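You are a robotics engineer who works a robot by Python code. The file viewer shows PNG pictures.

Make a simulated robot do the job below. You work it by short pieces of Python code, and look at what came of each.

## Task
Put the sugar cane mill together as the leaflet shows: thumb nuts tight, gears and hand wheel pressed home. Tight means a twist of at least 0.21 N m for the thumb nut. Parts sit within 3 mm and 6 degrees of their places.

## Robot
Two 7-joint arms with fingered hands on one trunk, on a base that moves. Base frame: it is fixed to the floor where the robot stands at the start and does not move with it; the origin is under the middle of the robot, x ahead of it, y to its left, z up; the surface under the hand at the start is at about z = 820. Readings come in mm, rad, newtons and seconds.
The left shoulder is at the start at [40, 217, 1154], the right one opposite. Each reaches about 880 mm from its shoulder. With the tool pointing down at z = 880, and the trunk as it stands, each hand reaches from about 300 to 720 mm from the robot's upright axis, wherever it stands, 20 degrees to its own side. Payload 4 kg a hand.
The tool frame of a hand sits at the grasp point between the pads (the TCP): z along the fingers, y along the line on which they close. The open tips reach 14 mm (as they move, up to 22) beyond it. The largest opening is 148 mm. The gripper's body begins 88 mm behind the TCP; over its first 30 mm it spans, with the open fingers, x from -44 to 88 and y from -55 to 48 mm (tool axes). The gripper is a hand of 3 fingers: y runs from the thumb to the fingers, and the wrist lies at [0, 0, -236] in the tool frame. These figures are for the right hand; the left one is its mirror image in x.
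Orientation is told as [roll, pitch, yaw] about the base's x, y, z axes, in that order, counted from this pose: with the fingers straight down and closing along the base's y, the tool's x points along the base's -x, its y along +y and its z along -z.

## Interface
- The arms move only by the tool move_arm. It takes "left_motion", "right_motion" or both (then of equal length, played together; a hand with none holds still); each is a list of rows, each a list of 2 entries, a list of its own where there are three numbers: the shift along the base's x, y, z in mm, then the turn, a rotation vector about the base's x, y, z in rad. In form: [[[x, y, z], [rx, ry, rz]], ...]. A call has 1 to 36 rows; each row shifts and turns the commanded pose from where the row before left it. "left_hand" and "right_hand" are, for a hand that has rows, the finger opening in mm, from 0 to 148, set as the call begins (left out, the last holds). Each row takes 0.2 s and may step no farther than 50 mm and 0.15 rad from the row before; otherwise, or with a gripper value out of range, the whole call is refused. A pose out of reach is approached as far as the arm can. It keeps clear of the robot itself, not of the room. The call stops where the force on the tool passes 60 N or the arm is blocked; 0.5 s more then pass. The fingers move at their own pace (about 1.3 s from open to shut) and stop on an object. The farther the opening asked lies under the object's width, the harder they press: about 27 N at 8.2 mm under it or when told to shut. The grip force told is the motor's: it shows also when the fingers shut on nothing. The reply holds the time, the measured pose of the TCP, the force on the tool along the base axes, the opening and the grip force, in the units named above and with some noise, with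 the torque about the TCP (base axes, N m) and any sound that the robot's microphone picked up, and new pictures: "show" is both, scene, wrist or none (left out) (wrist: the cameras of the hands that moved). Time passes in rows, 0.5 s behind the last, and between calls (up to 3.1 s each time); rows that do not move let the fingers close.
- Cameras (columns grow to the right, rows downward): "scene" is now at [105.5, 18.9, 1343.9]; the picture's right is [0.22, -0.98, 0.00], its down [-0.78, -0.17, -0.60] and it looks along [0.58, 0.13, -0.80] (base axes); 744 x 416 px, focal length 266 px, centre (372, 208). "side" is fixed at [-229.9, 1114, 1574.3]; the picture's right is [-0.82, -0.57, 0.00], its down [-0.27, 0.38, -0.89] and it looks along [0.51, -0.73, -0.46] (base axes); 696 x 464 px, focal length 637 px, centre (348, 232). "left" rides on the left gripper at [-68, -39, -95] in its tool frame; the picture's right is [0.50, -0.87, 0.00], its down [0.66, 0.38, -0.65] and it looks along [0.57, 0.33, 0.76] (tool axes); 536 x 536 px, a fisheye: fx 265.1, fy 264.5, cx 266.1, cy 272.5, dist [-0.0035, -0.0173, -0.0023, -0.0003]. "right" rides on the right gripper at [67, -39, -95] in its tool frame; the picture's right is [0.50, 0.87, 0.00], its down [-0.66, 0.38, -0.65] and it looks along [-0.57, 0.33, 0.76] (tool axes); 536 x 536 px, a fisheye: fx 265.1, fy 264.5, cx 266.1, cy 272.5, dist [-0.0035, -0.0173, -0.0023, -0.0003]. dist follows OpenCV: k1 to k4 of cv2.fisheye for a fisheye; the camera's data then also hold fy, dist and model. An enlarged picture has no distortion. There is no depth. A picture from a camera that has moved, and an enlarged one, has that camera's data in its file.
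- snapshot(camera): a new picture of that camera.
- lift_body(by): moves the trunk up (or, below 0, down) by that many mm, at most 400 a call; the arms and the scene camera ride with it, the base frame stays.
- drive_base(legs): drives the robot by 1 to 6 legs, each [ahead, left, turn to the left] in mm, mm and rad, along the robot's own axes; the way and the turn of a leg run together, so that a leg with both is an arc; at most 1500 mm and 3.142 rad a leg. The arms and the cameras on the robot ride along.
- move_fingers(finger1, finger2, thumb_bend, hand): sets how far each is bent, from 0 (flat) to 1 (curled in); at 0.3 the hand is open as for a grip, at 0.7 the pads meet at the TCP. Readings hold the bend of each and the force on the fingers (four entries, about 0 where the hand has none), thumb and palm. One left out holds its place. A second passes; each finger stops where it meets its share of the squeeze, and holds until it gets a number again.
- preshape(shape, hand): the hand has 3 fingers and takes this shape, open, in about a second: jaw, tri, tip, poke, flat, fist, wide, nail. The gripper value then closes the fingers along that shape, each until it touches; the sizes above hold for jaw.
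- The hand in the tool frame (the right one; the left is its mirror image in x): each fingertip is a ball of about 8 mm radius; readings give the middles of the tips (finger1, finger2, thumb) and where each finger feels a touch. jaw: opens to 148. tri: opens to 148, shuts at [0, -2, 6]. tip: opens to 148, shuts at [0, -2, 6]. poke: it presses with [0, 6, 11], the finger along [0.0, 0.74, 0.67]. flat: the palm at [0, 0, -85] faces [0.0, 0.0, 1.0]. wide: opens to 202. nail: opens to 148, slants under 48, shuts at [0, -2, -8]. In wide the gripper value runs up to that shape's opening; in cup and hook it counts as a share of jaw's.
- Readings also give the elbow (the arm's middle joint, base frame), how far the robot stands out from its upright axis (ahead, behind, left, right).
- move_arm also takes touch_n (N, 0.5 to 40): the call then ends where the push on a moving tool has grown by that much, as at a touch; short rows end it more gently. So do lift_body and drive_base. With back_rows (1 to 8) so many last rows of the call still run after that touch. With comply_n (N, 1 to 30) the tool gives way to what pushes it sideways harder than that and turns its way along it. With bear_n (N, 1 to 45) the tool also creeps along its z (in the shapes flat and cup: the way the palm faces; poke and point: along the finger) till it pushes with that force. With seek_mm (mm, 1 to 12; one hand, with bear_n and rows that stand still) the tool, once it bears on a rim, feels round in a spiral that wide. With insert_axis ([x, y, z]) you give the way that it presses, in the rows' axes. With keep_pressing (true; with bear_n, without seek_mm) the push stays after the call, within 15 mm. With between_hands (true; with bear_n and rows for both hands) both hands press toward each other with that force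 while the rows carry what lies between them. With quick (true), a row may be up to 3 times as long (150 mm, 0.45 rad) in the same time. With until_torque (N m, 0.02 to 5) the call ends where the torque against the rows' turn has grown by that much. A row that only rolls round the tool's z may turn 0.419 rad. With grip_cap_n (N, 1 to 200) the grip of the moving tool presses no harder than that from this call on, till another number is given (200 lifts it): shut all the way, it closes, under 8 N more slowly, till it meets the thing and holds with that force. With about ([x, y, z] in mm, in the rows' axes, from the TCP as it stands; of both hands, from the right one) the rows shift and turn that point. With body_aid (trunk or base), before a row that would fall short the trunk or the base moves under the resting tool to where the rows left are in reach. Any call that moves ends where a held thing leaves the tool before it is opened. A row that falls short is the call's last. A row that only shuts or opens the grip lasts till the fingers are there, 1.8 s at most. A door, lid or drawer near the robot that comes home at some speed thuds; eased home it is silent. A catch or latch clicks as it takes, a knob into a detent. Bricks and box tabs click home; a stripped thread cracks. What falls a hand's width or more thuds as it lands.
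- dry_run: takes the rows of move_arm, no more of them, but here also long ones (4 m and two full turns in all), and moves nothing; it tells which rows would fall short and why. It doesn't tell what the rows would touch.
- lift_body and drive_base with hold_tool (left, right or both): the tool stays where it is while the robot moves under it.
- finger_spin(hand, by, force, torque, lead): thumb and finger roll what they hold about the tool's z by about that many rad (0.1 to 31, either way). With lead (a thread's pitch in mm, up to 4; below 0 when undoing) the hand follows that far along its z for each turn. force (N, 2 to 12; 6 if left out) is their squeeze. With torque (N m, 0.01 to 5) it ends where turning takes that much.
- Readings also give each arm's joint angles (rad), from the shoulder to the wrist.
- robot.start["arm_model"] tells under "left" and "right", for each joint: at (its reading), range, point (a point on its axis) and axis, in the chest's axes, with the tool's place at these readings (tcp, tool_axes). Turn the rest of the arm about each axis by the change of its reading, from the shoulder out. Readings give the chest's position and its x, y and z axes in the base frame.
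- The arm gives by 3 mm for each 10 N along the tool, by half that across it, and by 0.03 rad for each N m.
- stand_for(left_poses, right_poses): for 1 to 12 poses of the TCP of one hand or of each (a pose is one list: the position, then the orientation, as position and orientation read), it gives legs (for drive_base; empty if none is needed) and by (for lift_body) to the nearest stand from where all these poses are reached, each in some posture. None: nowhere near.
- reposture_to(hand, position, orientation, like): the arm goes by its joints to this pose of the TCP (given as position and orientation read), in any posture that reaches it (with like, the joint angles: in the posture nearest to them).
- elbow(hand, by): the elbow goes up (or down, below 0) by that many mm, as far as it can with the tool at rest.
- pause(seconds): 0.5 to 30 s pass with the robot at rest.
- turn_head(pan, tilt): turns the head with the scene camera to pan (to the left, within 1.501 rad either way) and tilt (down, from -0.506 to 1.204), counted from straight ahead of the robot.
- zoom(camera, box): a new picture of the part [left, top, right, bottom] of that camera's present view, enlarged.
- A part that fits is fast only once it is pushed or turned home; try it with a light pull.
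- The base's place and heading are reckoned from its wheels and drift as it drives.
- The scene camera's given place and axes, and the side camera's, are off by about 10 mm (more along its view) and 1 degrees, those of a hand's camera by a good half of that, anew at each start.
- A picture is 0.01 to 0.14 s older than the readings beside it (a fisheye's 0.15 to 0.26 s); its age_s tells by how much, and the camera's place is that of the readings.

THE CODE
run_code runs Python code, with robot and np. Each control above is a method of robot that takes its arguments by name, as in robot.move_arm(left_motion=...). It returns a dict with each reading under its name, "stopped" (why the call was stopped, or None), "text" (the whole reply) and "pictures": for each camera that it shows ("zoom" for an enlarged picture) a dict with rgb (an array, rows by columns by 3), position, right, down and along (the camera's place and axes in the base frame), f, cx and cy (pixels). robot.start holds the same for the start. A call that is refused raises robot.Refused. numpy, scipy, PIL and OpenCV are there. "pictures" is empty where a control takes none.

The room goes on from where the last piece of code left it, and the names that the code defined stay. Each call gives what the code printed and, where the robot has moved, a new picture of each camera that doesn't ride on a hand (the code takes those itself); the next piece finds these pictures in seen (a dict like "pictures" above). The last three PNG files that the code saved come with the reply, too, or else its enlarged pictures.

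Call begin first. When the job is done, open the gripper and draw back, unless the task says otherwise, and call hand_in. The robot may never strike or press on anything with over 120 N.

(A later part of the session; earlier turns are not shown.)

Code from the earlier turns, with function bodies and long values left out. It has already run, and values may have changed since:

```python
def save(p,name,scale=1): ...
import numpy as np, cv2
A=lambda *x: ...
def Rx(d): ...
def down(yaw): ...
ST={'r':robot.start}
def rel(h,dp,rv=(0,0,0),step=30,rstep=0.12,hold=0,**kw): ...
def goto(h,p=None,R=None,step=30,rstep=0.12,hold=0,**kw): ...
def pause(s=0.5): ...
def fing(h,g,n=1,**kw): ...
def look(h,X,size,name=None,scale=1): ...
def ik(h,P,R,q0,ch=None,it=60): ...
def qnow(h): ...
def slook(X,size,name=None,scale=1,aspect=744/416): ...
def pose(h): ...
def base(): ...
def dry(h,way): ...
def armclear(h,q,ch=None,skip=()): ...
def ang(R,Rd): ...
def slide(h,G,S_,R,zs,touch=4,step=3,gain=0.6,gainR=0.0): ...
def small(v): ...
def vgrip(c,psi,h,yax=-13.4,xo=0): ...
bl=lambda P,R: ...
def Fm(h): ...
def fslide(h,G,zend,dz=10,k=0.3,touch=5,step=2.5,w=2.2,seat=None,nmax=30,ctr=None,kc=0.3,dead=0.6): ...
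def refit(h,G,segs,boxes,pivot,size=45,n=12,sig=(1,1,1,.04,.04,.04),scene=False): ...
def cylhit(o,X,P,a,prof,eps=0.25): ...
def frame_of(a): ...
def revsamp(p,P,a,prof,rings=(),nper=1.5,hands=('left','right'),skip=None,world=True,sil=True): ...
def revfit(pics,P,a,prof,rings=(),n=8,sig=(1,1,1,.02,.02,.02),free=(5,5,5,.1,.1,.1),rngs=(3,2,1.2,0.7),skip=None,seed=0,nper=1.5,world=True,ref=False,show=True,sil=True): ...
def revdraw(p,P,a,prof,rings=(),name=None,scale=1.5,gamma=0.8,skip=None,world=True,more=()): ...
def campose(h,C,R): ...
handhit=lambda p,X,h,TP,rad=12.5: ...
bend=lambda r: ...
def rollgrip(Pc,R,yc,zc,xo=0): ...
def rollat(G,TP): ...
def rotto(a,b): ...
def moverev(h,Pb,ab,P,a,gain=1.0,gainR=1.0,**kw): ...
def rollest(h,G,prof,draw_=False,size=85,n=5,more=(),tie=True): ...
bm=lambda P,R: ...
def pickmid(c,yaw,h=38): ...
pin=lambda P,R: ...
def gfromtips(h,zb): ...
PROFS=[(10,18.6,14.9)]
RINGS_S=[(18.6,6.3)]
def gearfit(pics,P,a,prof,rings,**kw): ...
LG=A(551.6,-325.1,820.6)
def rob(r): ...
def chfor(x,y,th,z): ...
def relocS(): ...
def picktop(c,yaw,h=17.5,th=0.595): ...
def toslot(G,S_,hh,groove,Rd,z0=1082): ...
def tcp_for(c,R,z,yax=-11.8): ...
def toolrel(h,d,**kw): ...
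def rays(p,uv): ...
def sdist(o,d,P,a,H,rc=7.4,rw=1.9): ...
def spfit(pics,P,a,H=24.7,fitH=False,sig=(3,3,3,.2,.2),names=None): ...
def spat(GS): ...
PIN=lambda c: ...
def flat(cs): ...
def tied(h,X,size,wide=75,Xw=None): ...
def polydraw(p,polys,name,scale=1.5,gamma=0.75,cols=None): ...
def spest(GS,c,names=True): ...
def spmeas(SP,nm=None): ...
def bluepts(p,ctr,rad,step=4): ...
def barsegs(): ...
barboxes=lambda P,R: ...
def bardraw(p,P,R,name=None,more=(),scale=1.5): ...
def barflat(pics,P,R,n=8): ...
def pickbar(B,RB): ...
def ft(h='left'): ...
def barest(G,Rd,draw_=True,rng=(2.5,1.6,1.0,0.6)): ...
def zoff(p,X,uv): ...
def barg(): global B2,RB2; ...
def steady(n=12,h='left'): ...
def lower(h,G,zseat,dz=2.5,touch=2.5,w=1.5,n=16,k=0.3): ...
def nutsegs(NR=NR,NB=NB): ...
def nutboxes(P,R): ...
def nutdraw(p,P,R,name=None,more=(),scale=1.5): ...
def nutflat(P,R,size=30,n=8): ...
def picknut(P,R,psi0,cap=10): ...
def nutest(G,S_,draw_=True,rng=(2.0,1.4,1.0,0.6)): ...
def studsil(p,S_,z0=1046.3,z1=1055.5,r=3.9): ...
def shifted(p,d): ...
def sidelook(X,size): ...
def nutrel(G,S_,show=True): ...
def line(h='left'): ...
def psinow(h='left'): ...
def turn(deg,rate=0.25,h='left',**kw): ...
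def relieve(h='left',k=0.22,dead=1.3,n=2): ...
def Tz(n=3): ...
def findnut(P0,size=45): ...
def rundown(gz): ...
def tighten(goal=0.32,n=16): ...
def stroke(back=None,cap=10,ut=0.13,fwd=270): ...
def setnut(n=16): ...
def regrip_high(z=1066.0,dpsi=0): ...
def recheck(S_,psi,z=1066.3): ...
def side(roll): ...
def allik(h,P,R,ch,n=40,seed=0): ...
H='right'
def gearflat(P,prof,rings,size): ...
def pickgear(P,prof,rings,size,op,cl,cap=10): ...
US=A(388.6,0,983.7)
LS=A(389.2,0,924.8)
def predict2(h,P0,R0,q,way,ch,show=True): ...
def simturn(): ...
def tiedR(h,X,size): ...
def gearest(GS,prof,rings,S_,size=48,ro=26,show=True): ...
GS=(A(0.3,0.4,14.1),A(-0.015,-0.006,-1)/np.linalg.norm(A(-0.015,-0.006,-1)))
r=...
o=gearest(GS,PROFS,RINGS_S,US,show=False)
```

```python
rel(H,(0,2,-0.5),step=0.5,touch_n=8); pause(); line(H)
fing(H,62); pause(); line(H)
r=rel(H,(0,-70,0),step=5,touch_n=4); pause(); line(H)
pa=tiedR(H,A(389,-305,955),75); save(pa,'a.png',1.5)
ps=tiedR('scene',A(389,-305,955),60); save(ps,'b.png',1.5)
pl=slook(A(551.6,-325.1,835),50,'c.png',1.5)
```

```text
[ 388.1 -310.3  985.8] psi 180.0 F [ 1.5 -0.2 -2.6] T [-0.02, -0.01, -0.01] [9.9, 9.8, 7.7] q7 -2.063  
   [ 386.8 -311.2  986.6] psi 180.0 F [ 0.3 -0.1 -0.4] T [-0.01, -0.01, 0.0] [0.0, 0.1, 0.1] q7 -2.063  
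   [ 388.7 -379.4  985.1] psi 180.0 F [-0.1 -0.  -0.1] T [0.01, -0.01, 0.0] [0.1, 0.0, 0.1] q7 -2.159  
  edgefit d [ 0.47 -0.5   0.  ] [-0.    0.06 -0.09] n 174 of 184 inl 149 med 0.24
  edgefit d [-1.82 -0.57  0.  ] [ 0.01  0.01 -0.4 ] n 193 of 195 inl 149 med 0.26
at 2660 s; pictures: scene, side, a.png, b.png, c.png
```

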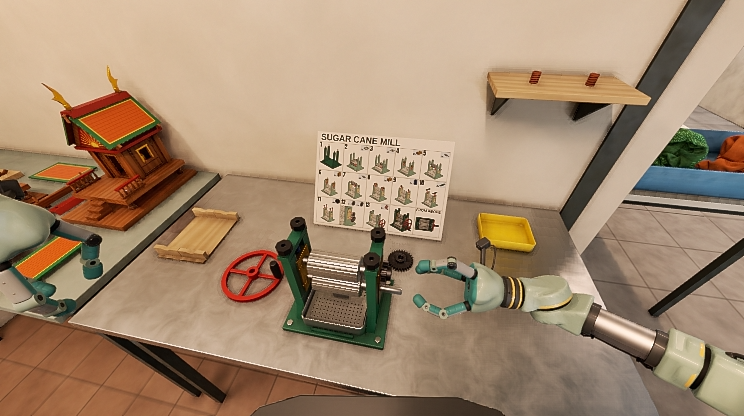

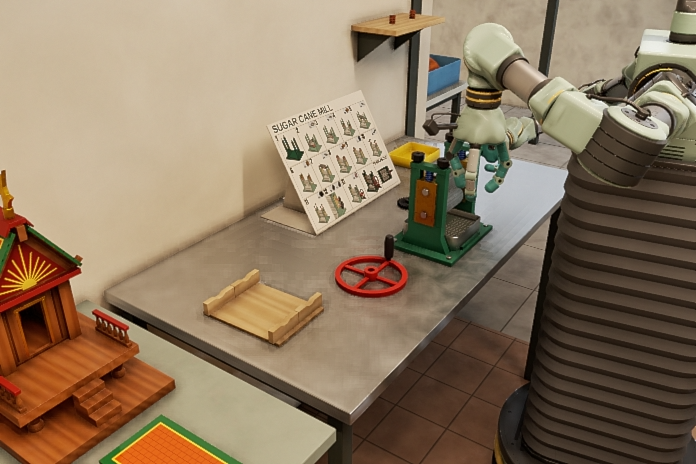

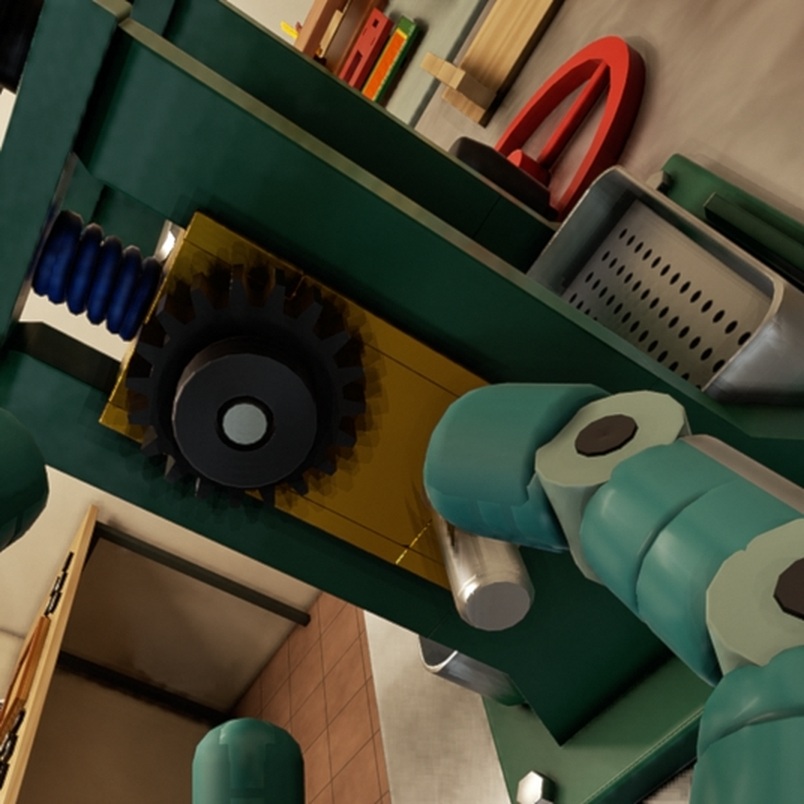

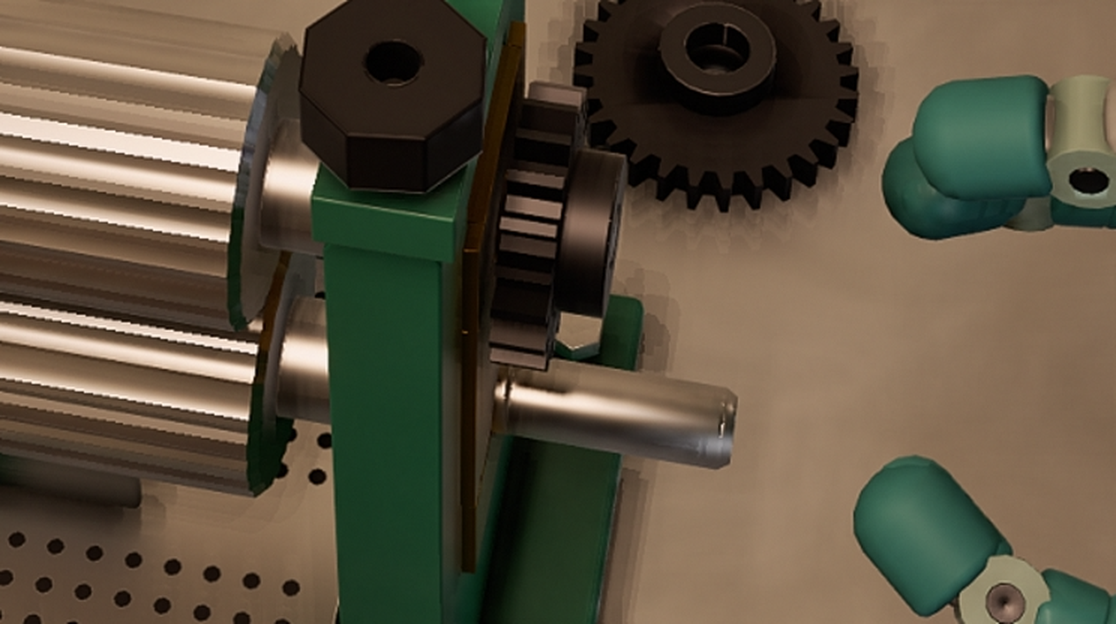

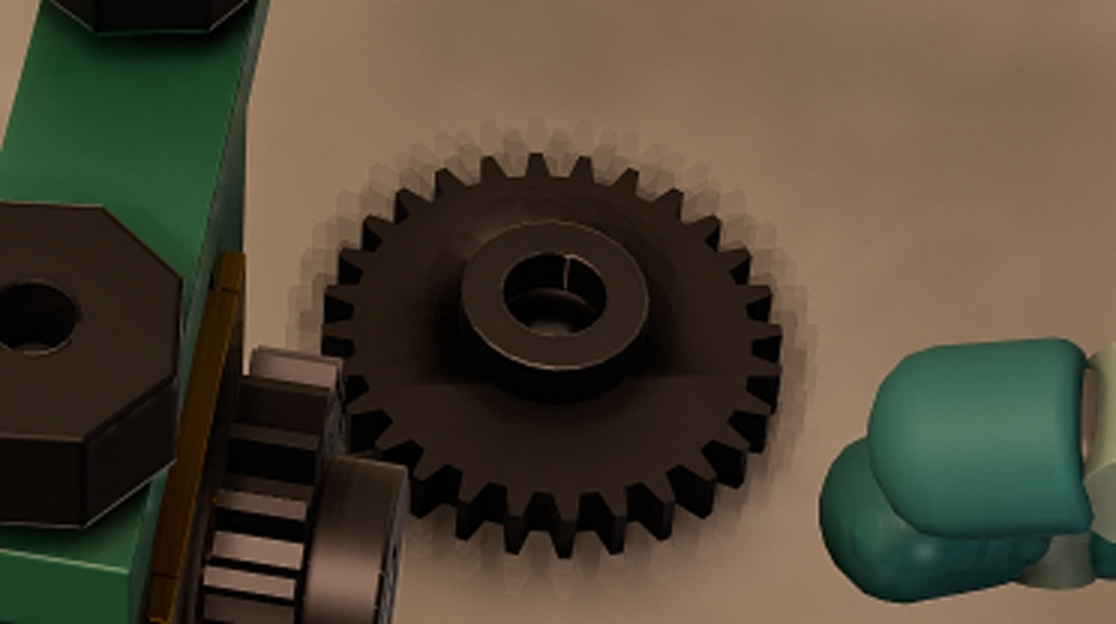

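```python
P0,R0_=pose(H); q0=qnow(H); b=base(); print(b,q0)
for th in (10.1,20,30):
  for z in (1250,1200):
    ch=chfor(-62,-369.4,th,z)
    for psi in (120,60):
        print('th',th,'z',z,'psi',psi)
        q,e=ik(H,P0,R0_,q0,ch)
        way=[(A(400,-430,985),side(0)),(A(470,-430,960),down(psi)),(A(551.6,-325.1,920),down(psi)),(A(551.6,-325.1,835),down(psi))]
        predict2(H,P0,R0_,q,way,ch)
```

```text
(np.float64(-62.189648100191555), np.float64(-369.3739119429526), np.float64(0.17621948674438354)) [ 0.61  0.93 -1.11  1.78 -0.47  0.75 -2.16]
th 10.1 z 1250 psi 120
   -> [ 400. -430.  985.] [ 0.6   1.   -1.08  1.71 -0.47  0.91 -2.22] err 0.000 (110, 'wrist', 'table') margin 0.78
   -> [ 470. -430.  960.] [ 2.02  0.29 -2.53  1.68  2.32 -0.91 -2.29] err 0.224 (92, 'palm', 'nuts') margin 0.03
   -> [ 552. -325.  920.] [ 1.72  0.02 -2.4   0.98  2.57 -1.21 -2.45] err 0.000 (59, 'palm', 'nuts') margin 0.17
   -> [ 552. -325.  835.] [ 1.52 -0.03 -2.41  0.8   2.51 -1.14 -2.53] err 0.001 (55, 'fore', 'nuts') margin 0.15
th 10.1 z 1250 psi 60
   -> [ 400. -430.  985.] [ 0.6   1.   -1.08  1.71 -0.47  0.91 -2.22] err 0.000 (110, 'wrist', 'table') margin 0.78
   -> [ 470. -430.  960.] [ 1.91  0.4  -2.32  1.68  2.19 -1.12 -1.08] err 0.000 (92, 'palm', 'nuts') margin 0.24
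   -> [ 552. -325.  920.] [ 1.66  0.07 -2.21  0.98  2.4  -1.32 -1.31] err 0.000 (59, 'palm', 'nuts') margin 0.36
   -> [ 552. -325.  835.] [ 1.47  0.02 -2.22  0.8   2.33 -1.23 -1.4 ] err 0.000 (56, 'fore', 'nuts') margin 0.35
th 10.1 z 1200 psi 120
   -> [ 400. -430.  985.] [ 0.68  1.07 -1.08  1.82 -0.45  0.83 -2.1 ] err 0.000 (110, 'wrist', 'table') margin 0.69
   -> [ 470. -430.  960.] [ 2.12  0.3  -2.52  1.7  -1.24  0.99  0.29] err 0.666 (92, 'palm', 'nuts') margin 0.05
   -> [ 552. -325.  920.] [ 1.83  0.01 -2.44  1.02 -1.15  1.24 -0.01] err 0.000 (59, 'palm', 'nuts') margin 0.13
   -> [ 552. -325.  835.] [ 1.66 -0.02 -2.46  0.92 -1.17  1.14  0.01] err 0.001 (56, 'fore', 'nuts') margin 0.10
th 10.1 z 1200 psi 60
   -> [ 400. -430.  985.] [ 0.68  1.07 -1.08  1.82 -0.45  0.83 -2.1 ] err 0.000 (110, 'wrist', 'table') margin 0.69
   -> [ 470. -430.  960.] [ 2.11  0.31 -2.51  1.7   2.42 -1.01 -1.26] err 0.001 (92, 'palm', 'nuts') margin 0.06
   -> [ 552. -325.  920.] [ 1.82  0.03 -2.39  1.02  2.64 -1.27 -1.39] err 0.000 (59, 'palm', 'nuts') margin 0.17
   -> [ 552. -325.  835.] [ 1.65 -0.   -2.42  0.92  2.56 -1.16 -1.44] err 0.001 (57, 'fore', 'nuts') margin 0.14
th 20 z 1250 psi 120
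   -> [ 400. -430.  985.] [ 0.3   1.19 -0.87  1.81 -0.28  0.87 -2.4 ] err 0.000 (110, 'wrist', 'table') margin 0.60
   -> [ 470. -430.  960.] [ 2.05  0.55 -2.55  1.85  2.13 -0.96 -2.09] err 0.211 (92, 'palm', 'nuts') margin 0.02
   -> [ 552. -325.  920.] [ 1.77  0.29 -2.38  1.25  2.39 -1.13 -2.3 ] err 0.000 (59, 'palm', 'nuts') margin 0.18
   -> [ 552. -325.  835.] [ 1.59  0.24 -2.39  1.11  2.31 -1.03 -2.36] err 0.001 (64, 'fore', 'nuts') margin 0.18
th 20 z 1250 psi 60
   -> [ 400. -430.  985.] [ 0.3   1.19 -0.87  1.81 -0.28  0.87 -2.4 ] err 0.000 (110, 'wrist', 'table') margin 0.60
   -> [ 470. -430.  960.] [ 1.31  0.8  -1.38  1.85  2.06 -1.99 -0.58] err 0.000 (92, 'palm', 'nuts') margin 0.66
   -> [ 552. -325.  920.] [ 1.27  0.43 -1.32  1.25  1.91 -1.95 -0.85] err 0.000 (59, 'palm', 'nuts') margin 0.83
   -> [ 552. -325.  835.] [ 1.13  0.37 -1.3   1.11  1.72 -1.78 -1.01] err 0.000 (61, 'fore', 'nuts') margin 0.77
th 20 z 1200 psi 120
   -> [ 400. -430.  985.] [ 0.34  1.27 -0.84  1.93 -0.23  0.8  -2.31] err 0.000 (110, 'wrist', 'table') margin 0.58
   -> [ 470. -430.  960.] [ 1.73  0.8  -1.83  1.87 -2.01  1.69  0.36] err 0.001 (92, 'palm', 'nuts') margin 0.65
   -> [ 552. -325.  920.] [ 1.61  0.44 -1.82  1.29 -1.95  1.63  0.17] err 0.000 (59, 'palm', 'nuts') margin 0.75
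   -> [ 552. -325.  835.] [ 1.46  0.41 -1.82  1.2  -2.    1.5   0.2 ] err 0.001 (65, 'cam', 'leaf') margin 0.74
th 20 z 1200 psi 60
   -> [ 400. -430.  985.] [ 0.34  1.27 -0.84  1.93 -0.23  0.8  -2.31] err 0.000 (110, 'wrist', 'table') margin 0.58
   -> [ 470. -430.  960.] [ 1.59  0.82 -1.61  1.87  2.17 -1.87 -0.62] err 0.001 (92, 'palm', 'nuts') margin 0.65
   -> [ 552. -325.  920.] [ 1.48  0.45 -1.56  1.29  2.09 -1.84 -0.85] err 0.000 (59, 'palm', 'nuts') margin 0.78
   -> [ 552. -325.  835.] [ 1.32  0.42 -1.55  1.2   1.91 -1.7  -0.96] err 0.001 (64, 'fore', 'nuts') margin 0.82
th 30 z 1250 psi 120
   -> [ 400. -430.  985.] [-0.2   1.37 -0.56  1.89  0.04  0.92 -2.77] err 0.000 (110, 'wrist', 'table') margin 0.23
   -> [ 470. -430.  960.] [-0.9   2.52  0.26  2.    2.07 -0.73 -2.11] err 0.001 (92, 'palm', 'nuts') margin 0.05
   -> [ 552. -325.  920.] [-1.13  2.55  0.6   1.49  2.31 -0.97 -2.23] err 0.286 (60, 'palm', 'nuts') margin 0.02
   -> [ 552. -325.  835.] [-1.13  2.55  0.49  1.45  2.26 -0.73 -2.3 ] err 0.596 (86, 'cam', 'leaf') margin 0.02
th 30 z 1250 psi 60
   -> [ 400. -430.  985.] [-0.2   1.37 -0.56  1.89  0.04  0.92 -2.77] err 0.000 (110, 'wrist', 'table') margin 0.23
   -> [ 470. -430.  960.] [ 0.93  0.97 -0.89  2.    2.16 -2.31 -0.37] err 0.001 (92, 'palm', 'nuts') margin 0.51
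   -> [ 552. -325.  920.] [ 0.98  0.59 -0.84  1.46  1.91 -2.35 -0.6 ] err 0.000 (59, 'palm', 'nuts') margin 0.51
   -> [ 552. -325.  835.] [ 0.82  0.51 -0.75  1.34  1.61 -2.17 -0.85] err 0.000 (60, 'fore', 'nuts') margin 0.70
th 30 z 1200 psi 120
   -> [ 400. -430.  985.] [-0.29  1.53 -0.48  2.01  0.22  0.9  -2.86] err 0.000 (110, 'wrist', 'table') margin 0.14
   -> [ 470. -430.  960.] [ 1.15  1.01 -1.02  2.02  2.3  -2.32 -1.36] err 0.001 (92, 'palm', 'nuts') margin 0.49
   -> [ 552. -325.  920.] [ 1.14  0.65 -0.97  1.5   2.07 -2.36 -1.57] err 0.000 (59, 'palm', 'nuts') margin 0.50
   -> [ 552. -325.  835.] [ 0.94  0.58 -0.87  1.42  1.79 -2.22 -1.76] err 0.000 (64, 'fore', 'nuts') margin 0.64
th 30 z 1200 psi 60
   -> [ 400. -430.  985.] [-0.29  1.53 -0.48  2.01  0.22  0.9  -2.86] err 0.000 (110, 'wrist', 'table') margin 0.14
   -> [ 470. -430.  960.] [ 2.23  0.86 -2.54  2.02  2.13 -1.2  -0.88] err 0.114 (92, 'palm', 'nuts') margin 0.03
   -> [ 552. -325.  920.] [ 1.92  0.57 -2.38  1.5   2.3  -1.2  -1.08] err 0.000 (59, 'palm', 'nuts') margin 0.19
   -> [ 552. -325.  835.] [ 1.75  0.54 -2.38  1.42  2.17 -1.05 -1.11] err 0.000 (67, 'wrist', 'nuts') margin 0.18
at 2660 s; pictures: none, as the robot has not moved
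```

```python
for th,z in ((10.1,1250),(20,1250),(20,1280),(25,1250)):
    ch=chfor(-62,-369.4,th,z)
    print('th',th,'z',z)
    q,e=ik(H,P0,R0_,q0,ch)
    way=[(A(400,-430,985),side(0)),(A(420,-430,970),Rx(45)@down(180)),(A(450,-430,960),down(180)),(A(450,-430,960),down(120)),(A(551.6,-325.1,920),down(120)),(A(551.6,-325.1,835),down(120))]
    predict2(H,P0,R0_,q,way,ch)
way=[(A(400,-430,985),side(0)),(A(420,-430,970),Rx(45)@down(180)),(A(450,-430,960),down(180)),(A(450,-430,960),down(120)),(A(551.6,-325.1,920),down(120)),(A(551.6,-325.1,835),down(120))]
print(dry(H,way))
```

```text
th 10.1 z 1250
   -> [ 400. -430.  985.] [ 0.6   1.   -1.08  1.71 -0.47  0.91 -2.22] err 0.000 (110, 'wrist', 'table') margin 0.78
   -> [ 420. -430.  970.] [ 1.48  1.   -1.84  1.95 -1.4   0.69 -0.93] err 0.000 (123, 'palm', 'table') margin 0.57
   -> [ 450. -430.  960.] [ 1.83  0.48 -2.16  1.77 -1.76  1.27 -0.57] err 0.000 (88, 'palm', 'nuts') margin 0.40
   -> [ 450. -430.  960.] [ 1.79  0.5  -2.1   1.77 -1.82  1.33  0.46] err 0.000 (88, 'palm', 'nuts') margin 0.47
   -> [ 552. -325.  920.] [ 1.6   0.11 -2.06  0.98 -1.66  1.42  0.05] err 0.000 (53, 'palm', 'nuts') margin 0.51
   -> [ 552. -325.  835.] [ 1.43  0.05 -2.07  0.8  -1.68  1.32  0.01] err 0.000 (57, 'fore', 'nuts') margin 0.45
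th 20 z 1250
   -> [ 400. -430.  985.] [ 0.3   1.19 -0.87  1.81 -0.28  0.87 -2.4 ] err 0.000 (110, 'wrist', 'table') margin 0.60
   -> [ 420. -430.  970.] [ 1.18  1.27 -1.51  2.08 -1.58  0.78 -0.84] err 0.000 (123, 'palm', 'table') margin 0.44
   -> [ 450. -430.  960.] [ 1.6   0.81 -1.8   1.93 -2.12  1.64 -0.59] err 0.000 (88, 'palm', 'nuts') margin 0.58
   -> [ 450. -430.  960.] [ 1.49  0.82 -1.64  1.93 -2.22  1.77  0.39] err 0.000 (88, 'palm', 'nuts') margin 0.58
   -> [ 552. -325.  920.] [ 1.44  0.44 -1.65  1.25 -2.15  1.69  0.13] err 0.000 (53, 'palm', 'nuts') margin 0.71
   -> [ 552. -325.  835.] [ 1.28  0.39 -1.65  1.11 -2.18  1.54  0.13] err 0.000 (64, 'fore', 'nuts') margin 0.68
th 20 z 1280
   -> [ 400. -430.  985.] [ 0.28  1.14 -0.89  1.73 -0.32  0.92 -2.46] err 0.000 (110, 'wrist', 'table') margin 0.55
   -> [ 420. -430.  970.] [ 1.19  1.24 -1.61  2.04 -1.55  0.68 -0.87] err 0.000 (123, 'palm', 'table') margin 0.48
   -> [ 450. -430.  960.] [ 1.59  0.79 -1.89  1.91 -2.1   1.52 -0.54] err 0.000 (88, 'palm', 'nuts') margin 0.60
   -> [ 450. -430.  960.] [ 1.48  0.81 -1.74  1.91 -2.2   1.65  0.45] err 0.000 (88, 'palm', 'nuts') margin 0.60
   -> [ 552. -325.  920.] [ 1.42  0.42 -1.72  1.21 -2.09  1.58  0.16] err 0.000 (53, 'palm', 'nuts') margin 0.77
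   -> [ 552. -325.  835.] [ 1.26  0.35 -1.71  1.04 -2.11  1.44  0.14] err 0.000 (63, 'fore', 'nuts') margin 0.75
th 25 z 1250
   -> [ 400. -430.  985.] [ 0.08  1.28 -0.72  1.86 -0.14  0.87 -2.56] err 0.000 (110, 'wrist', 'table') margin 0.45
   -> [ 420. -430.  970.] [ 0.88  1.39 -1.21  2.13 -1.61  0.78 -0.83] err 0.000 (123, 'palm', 'table') margin 0.38
   -> [ 450. -430.  960.] [ 1.38  0.95 -1.5   2.01 -2.3   1.87 -0.67] err 0.000 (88, 'palm', 'nuts') margin 0.50
   -> [ 450. -430.  960.] [ 1.25  0.94 -1.32  2.01 -2.42  2.01  0.29] err 0.000 (88, 'palm', 'nuts') margin 0.45
   -> [ 552. -325.  920.] [ 1.28  0.57 -1.37  1.36 -2.43  1.9   0.07] err 0.000 (53, 'palm', 'nuts') margin 0.44
   -> [ 552. -325.  835.] [ 1.13  0.52 -1.35  1.23 -2.46  1.74  0.08] err 0.000 (64, 'fore', 'nuts') margin 0.40
dry: every row is in reach
{'stopped': None, 'text': 'every row is in reach\nright fingertips at the last pose, as now bent (base frame): [[550.0, -371.0, 828.0], [517.0, -313.0, 828.0], [584.0, -313.0, 828.0]]', 'every row is in reach': '', 'right fingertips at the last pose, as now bent (base frame)': [[550.0, -371.0, 828.0], [517.0, -313.0, 828.0], [584.0, -313.0, 828.0]], 'pictures': {}}
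at 2660 s; pictures: scene, side
```

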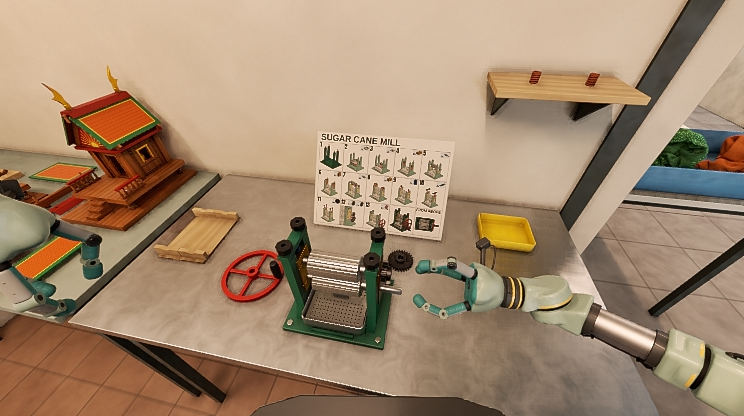

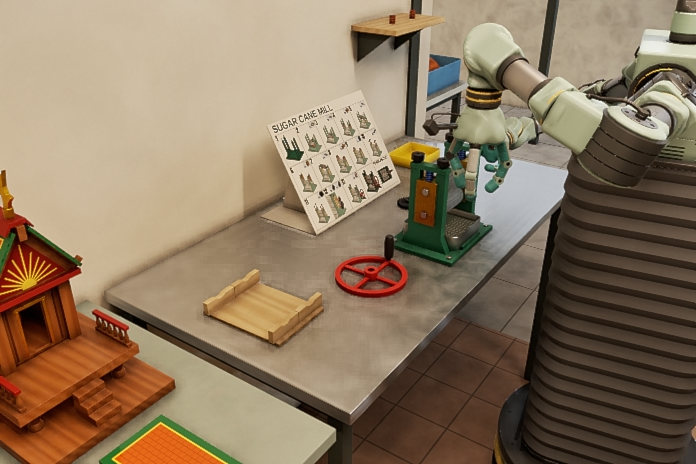

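```python
for P,R in way[:4]:
    r=goto(H,P,R,step=20,rstep=0.08); line(H); print('    q',qnow(H),armclear(H,qnow(H))[:2])
fing(H,82)
r=goto(H,A(551.6,-400,930),down(120),step=15,touch_n=8); line(H); print('    q',qnow(H),armclear(H,qnow(H))[:2])
r=goto(H,A(551.6,-325.1,900),down(120),step=10,touch_n=8); line(H); print('    q',qnow(H),armclear(H,qnow(H))[:2])
pause(); PROFL=[(10,18.5,14.75)]; RINGS_L=[(18.5,8.1)]
P,pa=gearflat(LG,PROFL,RINGS_L,55); print(P)
revdraw(pa,P,A(0,0,1),PROFL+[(0,10,36.5)],RINGS_L,'a.png')
```

```text
!! off [-2.51  1.99 -0.6 ] [0.1  0.11 0.14]
   [ 402.5 -432.   985.6] psi 180.0 F [-0.5  0.1  0.4] T [0.01, -0.02, 0.02] [0.0, 0.0, 0.0] q7 -2.241  
    q [ 0.62  1.02 -1.1   1.71 -0.45  0.92 -2.24] [(114, 'wrist', 'table'), (116, 'palm', 'table')]
   !! off [ 1.03 -2.46  2.4 ] [-0.44 -0.06 -0.04]
   [ 419.  -427.5  967.6] psi -180.0 F [0.3 0.2 0.6] T [-0.01, 0.02, -0.02] [0.1, 0.1, 0.0] q7 -0.939  
    q [ 1.47  1.02 -1.83  1.96 -1.4   0.69 -0.94] [(172, 'cam', 'nuts'), (179, 'palm', 'nuts')]
   !! off [ 1.99  2.47 -0.6 ] [ 0.17 -0.    0.08]
   [ 448.  -432.5  960.6] psi 180.0 F [ 0.1  0.7 -0.4] T [-0.03, -0.02, -0.02] [0.0, 0.1, 0.0] q7 -0.564  
    q [ 1.84  0.5  -2.16  1.79 -1.78  1.28 -0.56] [(90, 'palm', 'nuts'), (106, 'palm', 'mill')]
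   [ 452.2 -428.2  959.9] psi 120.0 F [-0.2 -0.8  0.1] T [0.03, 0.0, 0.01] [0.1, 0.0, 0.1] q7 0.452  
    q [ 1.8   0.51 -2.1   1.77 -1.82  1.34  0.45] [(87, 'palm', 'nuts'), (103, 'palm', 'mill')]
   [ 550.9 -401.4  929.4] psi 120.0 F [ 0.1 -0.1  0.4] T [-0.02, 0.0, 0.0] [0.0, 0.0, 0.1] q7 0.091  
    q [ 1.66  0.34 -2.07  1.23 -1.71  1.36  0.09] [(104, 'palm', 'nuts'), (112, 'wrist', 'nuts')]
   [ 552.7 -324.9  901.7] psi 120.0 F [-0.5 -1.7 -1.1] T [0.0, -0.01, -0.01] [0.1, 0.1, 0.1] q7 0.058  
    q [ 1.57  0.12 -2.05  0.98 -1.68  1.39  0.06] [(70, 'palm', 'nuts'), (70, 'wrist', 'nuts')]
[ 551.85 -324.72  820.6 ]
at 2680 s; pictures: scene, side, a.png
```

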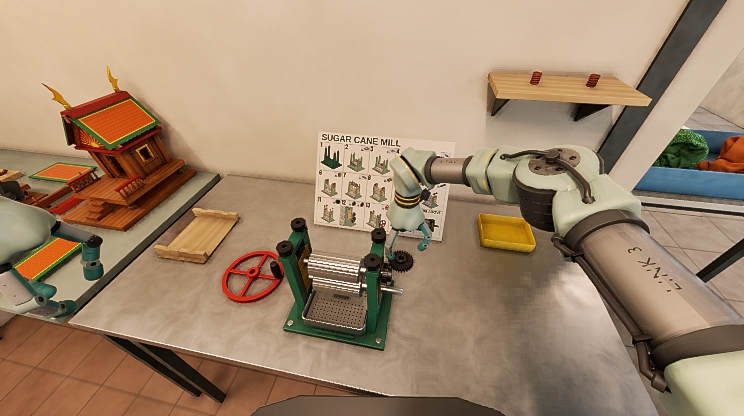

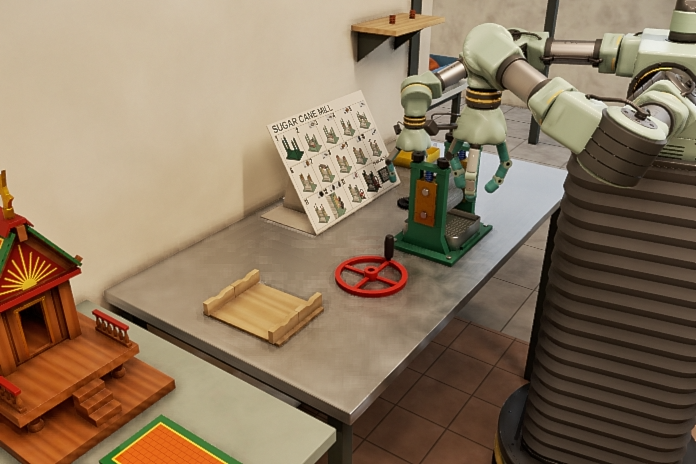

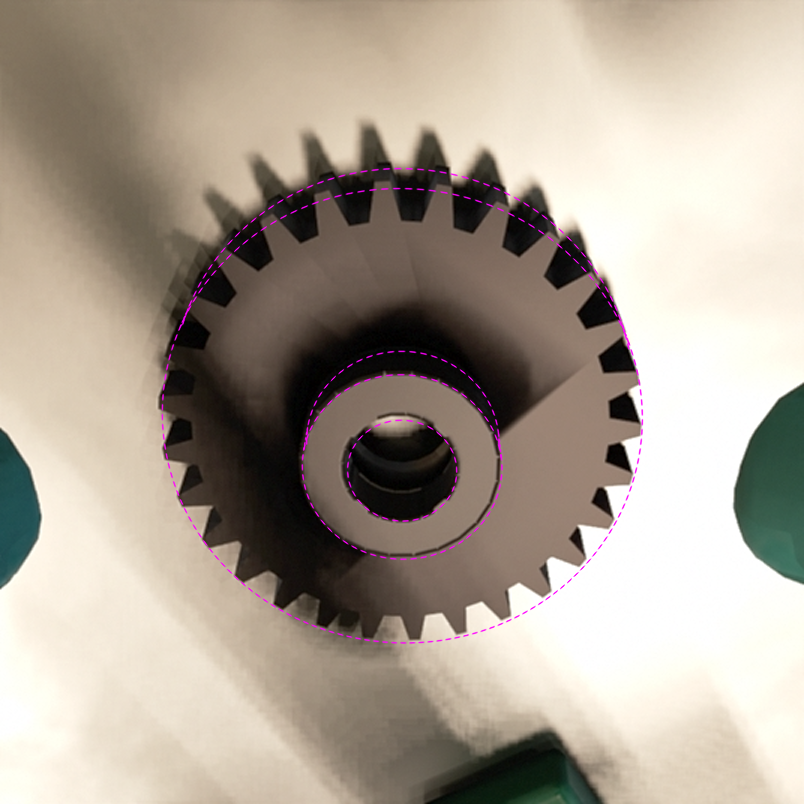

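```python
RINGS_L=[(18.5,8.45)]
P,pa=gearflat(P,PROFL,RINGS_L,55); print(P)
P=pickgear(P,PROFL,RINGS_L,55,82,42,cap=14)
print('    q',qnow(H),armclear(H,qnow(H))[:2])
pause(); pa=look(H,P+A(0,0,18),55)
o=revfit([pa],P+A(0,0,8),A(0,0,1),PROFL,RINGS_L,sig=(2,2,2,0.03,0.03,0.03),nper=0.8)
revdraw(pa,o[0],o[1],PROFL+[(0,10,37)],RINGS_L,'a.png')
Pt,Rt=pose(H); print(Rt.T@(o[0]-Pt),Rt.T@o[1])
```

```text
[ 552.15 -324.73  820.59]
g [-0.25  0.23 21.41]
   >> stopped in row 10 (right hand): the force on the tool changed by as much as was asked; the commanded pose now lies on the row's line, as far along as the tool got
right pos [ 551.9 -323.4  835.4] z [-0.004, 0.001, -1.0] x [ 0.5  -0.87 -0.  ] F [-0.08, 0.03, -0.18] T [0.02, 0.03, -0.01] gap 81.8 grip 0.0 stop: None
   tips [[42.6, 24.1, 6.0], [-42.2, 24.0, 6.2], [-0.2, -49.3, 5.6]] ff [0.1, 0.0, 0.0, 0.0] bend [0.48, 0.48, 0.48] touch None 
   q [1.438, 0.075, -2.056, 0.841, -1.693, 1.312, 0.028] elb [ 371. -511. 1190.]
g [ 0.8  -0.44 14.81]
   [[33.8, 19.2, 5.6], [-32.6, 20.1, 6.6], [-0.2, -38.5, 5.7]] [12.4, 12.1, 12.5] 13.3 [ 0.1 -0.1  0.2]
   [[33.8, 19.2, 5.6], [-32.6, 20.1, 6.6], [-0.2, -38.5, 5.7]] [12.5, 11.9, 12.4] 13.9 [ 0.1  0.1 -0. ]
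   [[33.8, 19.2, 5.6], [-32.6, 20.1, 6.6], [-0.2, -38.5, 5.7]] [12.4, 12.0, 12.4] 14.2 [ 0.2 -0.4  0.3]
right pos [ 551.9 -323.5  835.1] z [-0.003, -0.001, -1.0] x [ 0.5  -0.87 -0.  ] F [0.2, -0.36, 0.28] T [0.02, 0.0, -0.02] gap 61.5 grip 14.2 stop: None
   tips [[33.8, 19.2, 5.6], [-32.6, 20.1, 6.6], [-0.2, -38.5, 5.7]] ff [12.4, 12.0, 12.4, 0.1] bend [0.53, 0.53, 0.54] touch [[30.4, 17.4, 6.4], [-29.2, 19.0, 5.9], [0.1, -33.7, 5.9]] 
   q [1.438, 0.075, -2.058, 0.841, -1.693, 1.312, 0.028] elb [ 371. -511. 1190.]
   [[33.8, 19.2, 5.6], [-33.7, 18.7, 6.2], [-0.2, -38.5, 5.7]] [11.7, 12.3, 13.1] 14.3 [ 0.2 -0.  -2.8]
   [[33.8, 19.2, 5.6], [-33.7, 18.7, 6.2], [-0.2, -38.5, 5.7]] [11.7, 12.3, 13.0] 13.4 [-0.1  0.1 -3. ]
   [[35.0, 19.8, 6.5], [-33.7, 18.7, 6.2], [-0.2, -38.5, 5.7]] [12.4, 12.3, 13.4] 14.5 [ 0.1  0.2 -2.4]
   [[35.0, 19.8, 6.5], [-33.7, 18.7, 6.2], [-0.2, -38.5, 5.7]] [12.4, 12.2, 13.4] 14.0 [-0.2  0.1 -3. ]
   [[35.0, 19.8, 6.5], [-33.7, 18.7, 6.2], [-0.2, -38.5, 5.7]] [12.4, 12.1, 13.4] 14.0 [ 0.1 -0.2 -2.9]
right pos [ 550.7 -323.9  842.5] z [-0.004, 0.001, -1.0] x [ 0.5  -0.87 -0.  ] F [0.06, -0.16, -2.94] T [-0.01, 0.03, -0.03] gap 61.6 grip 14.0 stop: None
   tips [[35.0, 19.8, 6.5], [-33.7, 18.7, 6.2], [-0.2, -38.5, 5.7]] ff [12.4, 12.1, 13.4, 0.0] bend [0.53, 0.53, 0.54] touch [[30.0, 15.9, 5.9], [-29.3, 16.8, 5.7], [-1.7, -32.9, 6.6]] 
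   q [1.452, 0.082, -2.056, 0.862, -1.693, 1.319, 0.035] elb [ 371. -511. 1195.]
    q [ 1.45  0.08 -2.06  0.86 -1.69  1.32  0.04] [(60, 'fore', 'nuts'), (65, 'wrist', 'nuts')]
  revfit [0.61, 0.6, 0.6, 0.6] P [ 551.48 -324.77  828.24] a [-0.0385, 0.0126, 0.9992] d [-1.15 -0.8  -0.35] [-0.72 -2.21 -0.  ]
[ 1.25 -0.23 14.26] [-0.03  0.03 -1.  ]
at 2695 s; pictures: scene, side, a.png
```

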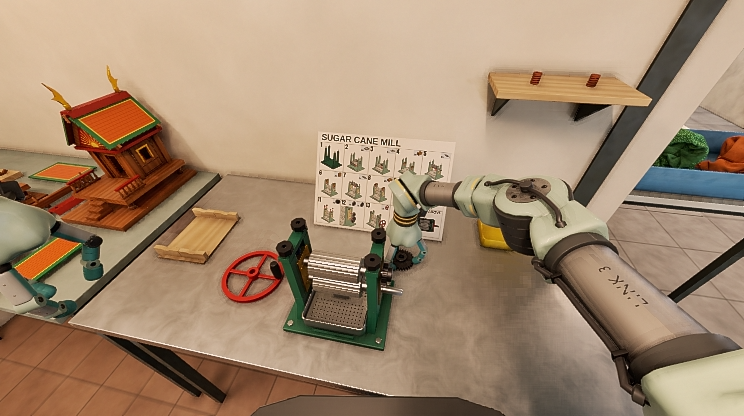

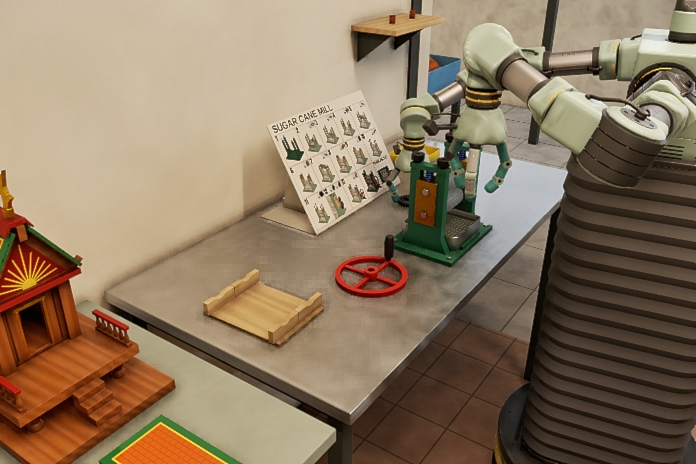

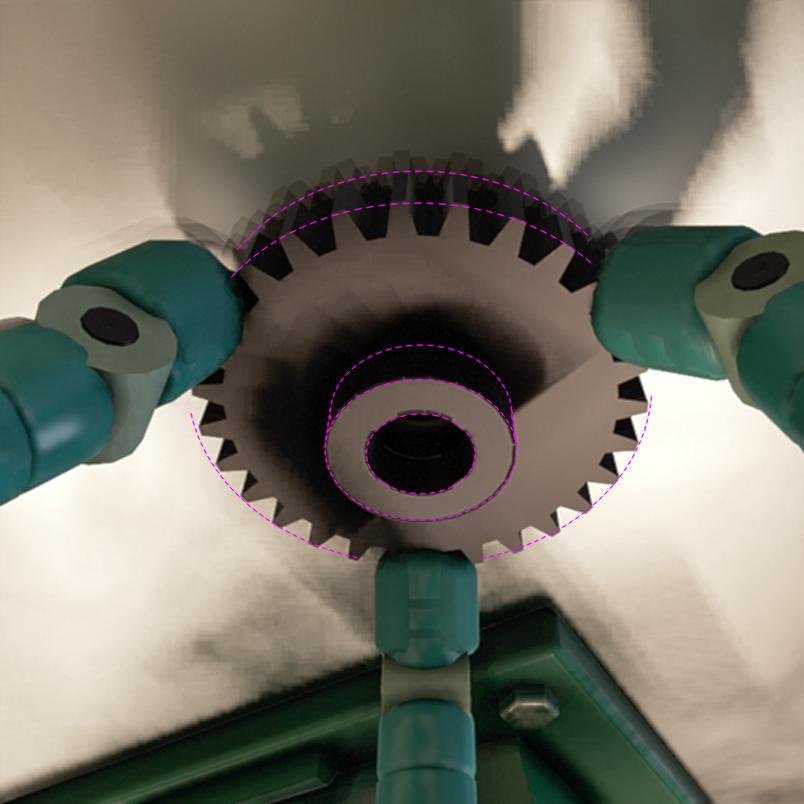

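```python
GL=(A(1.0,-0.3,14.5),A(0,0,-1))
print(np.abs(Rx(90)@down(120)-side(60)).max())
way=[(A(551,-330,880),down(120)),(A(530,-420,900),down(120)),(A(450,-440,920),down(120)),(A(420,-440,925),Rx(45)@down(120)),(A(390,-430,925),side(60)),(A(389,-400,925),side(60)),(A(389,-310,925),side(60))]
P0,R0_=pose(H); predict2(H,P0,R0_,qnow(H),way,chfor(-62,-369.4,10.1,1250))
print(dry(H,way)['text'])
```

```text
3.3306690738754696e-16
   -> [ 551. -330.  880.] [ 1.52  0.1  -2.06  0.93 -1.69  1.36  0.05] err 0.000 (67, 'fore', 'nuts') margin 0.50
   -> [ 530. -420.  900.] [ 1.62  0.38 -2.09  1.32 -1.75  1.3   0.17] err 0.000 (70, 'wrist', 'nuts') margin 0.48
   -> [ 450. -440.  920.] [ 1.72  0.51 -2.12  1.75 -1.88  1.28  0.49] err 0.000 (94, 'palm', 'nuts') margin 0.45
   -> [ 420. -440.  925.] [ 1.33  1.   -1.77  1.88 -1.41  0.68  0.03] err 0.000 (106, 'palm', 'nuts') margin 0.63
   -> [ 390. -430.  925.] [ 0.5   0.92 -1.07  1.57 -0.52  1.   -1.31] err 0.000 (42, 'cam', 'table') margin 0.95
   -> [ 389. -400.  925.] [ 0.52  0.87 -1.09  1.59 -0.52  0.92 -1.27] err 0.001 (42, 'cam', 'table') margin 0.92
   -> [ 389. -310.  925.] [ 0.59  0.7  -1.15  1.6  -0.54  0.7  -1.14] err 0.000 (42, 'cam', 'table') margin 0.91
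dry: every row is in reach
every row is in reach
right fingertips at the last pose, as now bent (base frame): [[388.0, -308.0, 887.0], [355.0, -308.0, 946.0], [421.0, -309.0, 945.0]]
at 2695 s; pictures: scene, side
```

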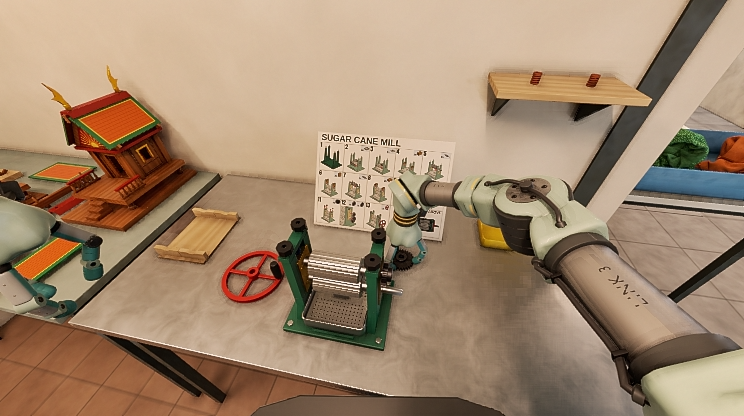

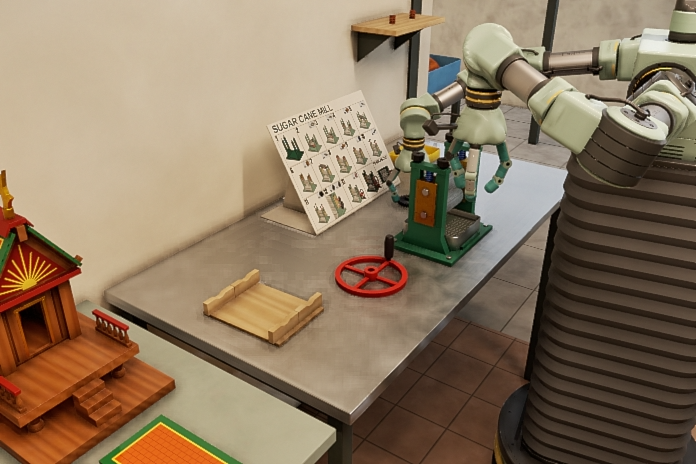

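```python
def held(w=2.0):
    f=[ST['r'][H+'_finger forces'][j] for j in (0,1,4)]; return min(f)>5
way=[(A(545,-400,855),down(120)),(A(470,-440,860),down(120)),(A(450,-440,900),down(120)),(A(420,-440,925),Rx(45)@down(120)),(A(390,-430,927),side(60))]
for P,R in way:
    r=goto(H,P,R,step=8,rstep=0.05); pause(); line(H); print('    q',qnow(H),armclear(H,qnow(H))[:2])
    if r['stopped'] or not held(): break
steady(6,H)
```

```text
[ 546.3 -401.8  855.5] psi 120.0 F [ 0.1  0.2 -2.6] T [-0.01, -0.01, -0.03] [11.9, 12.1, 13.7] q7 0.115  
    q [ 1.52  0.29 -2.08  1.14 -1.74  1.27  0.12] [(83, 'cam', 'leaf'), (97, 'wrist', 'nuts')]
   [ 469.8 -438.7  857.7] psi 120.0 F [ 0.5  0.2 -2.9] T [-0.05, 0.01, -0.02] [12.1, 11.7, 13.5] q7 0.454  
    q [ 1.59  0.49 -2.13  1.61 -1.92  1.2   0.45] [(95, 'wrist', 'nuts'), (100, 'fore', 'nuts')]
   [ 448.8 -441.2  900.8] psi 120.0 F [ 0.2 -0.  -2.6] T [0.01, 0.01, 0.02] [12.1, 11.8, 13.5] q7 0.511  
    q [ 1.68  0.53 -2.12  1.76 -1.92  1.25  0.51] [(96, 'wrist', 'nuts'), (97, 'palm', 'nuts')]
   [ 420.8 -439.3  925.7] psi 129.0 F [-0.3  0.2 -2.6] T [-0.04, -0.02, 0.0] [12.8, 12.3, 13.3] q7 0.017  
    q [ 1.31  1.01 -1.75  1.89 -1.41  0.68  0.02] [(130, 'cam', 'table'), (152, 'palm', 'table')]
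   [ 390.7 -427.8  927.2] psi 180.0 F [-0.2 -0.3 -2.8] T [-0.03, 0.02, 0.01] [13.6, 12.1, 13.0] q7 -1.307  
    q [ 0.48  0.93 -1.04  1.57 -0.54  1.01 -1.31] [(47, 'cam', 'table'), (56, 'wrist', 'table')]
   [[35.0, 19.8, 6.5], [-33.1, 19.3, 5.3], [0.6, -37.9, 6.0]] [13.6, 12.2, 13.0] 13.8 [ 0.4  0.  -2.8]
   [[35.0, 19.8, 6.5], [-33.1, 19.3, 5.3], [0.6, -37.9, 6.0]] [13.6, 12.1, 13.0] 14.2 [ 0.1  0.2 -3. ]
   [[35.0, 19.8, 6.5], [-33.1, 19.3, 5.3], [0.6, -37.9, 6.0]] [13.6, 12.1, 12.8] 13.8 [-0.1 -0.3 -2.7]
at 2715 s; pictures: scene, side
```

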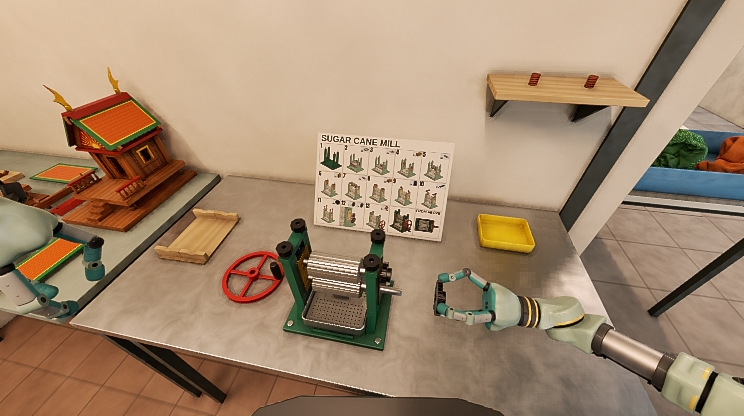

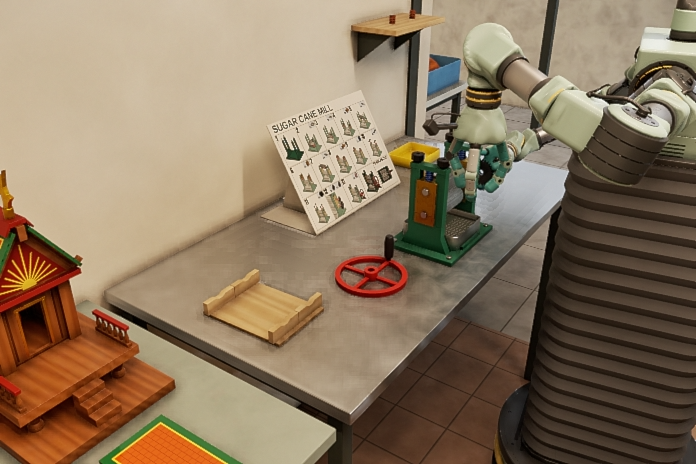

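```python
r=goto(H,A(389.2,-375,925),side(60),step=6,touch_n=4); pause(); line(H)
o=gearest(GL,PROFL,RINGS_L,LS,size=62,ro=37)
```

```text
[ 388.6 -373.8  927.8] psi -180.0 F [ 0.2  0.4 -2.7] T [0.0, -0.02, 0.01] [13.6, 12.0, 12.9] q7 -1.236  
  edgefit d [ 0.12 -0.5   0.13] [-0.01 -0.01 -0.11] n 143 of 170 inl 122 med 0.3
  edgefit d [-1.79 -0.59  0.  ] [ 0.02  0.02 -0.37] n 193 of 195 inl 153 med 0.25
  revfit [0.49, 0.49, 0.48, 0.48] P [ 388.75 -358.65  926.42] a [0.0116, -0.9999, 0.0043] d [-0.97  0.03 -0.41] [-0.39 -0.    0.77]
  gear [ 388.75 -358.65  926.42] [0.012, -1.0, 0.004] err [-0.45  1.62] G [ 0.87  0.74 14.53] [0.001, -0.015, -1.0]
at 2718 s; pictures: scene, side, a.png, b.png
```

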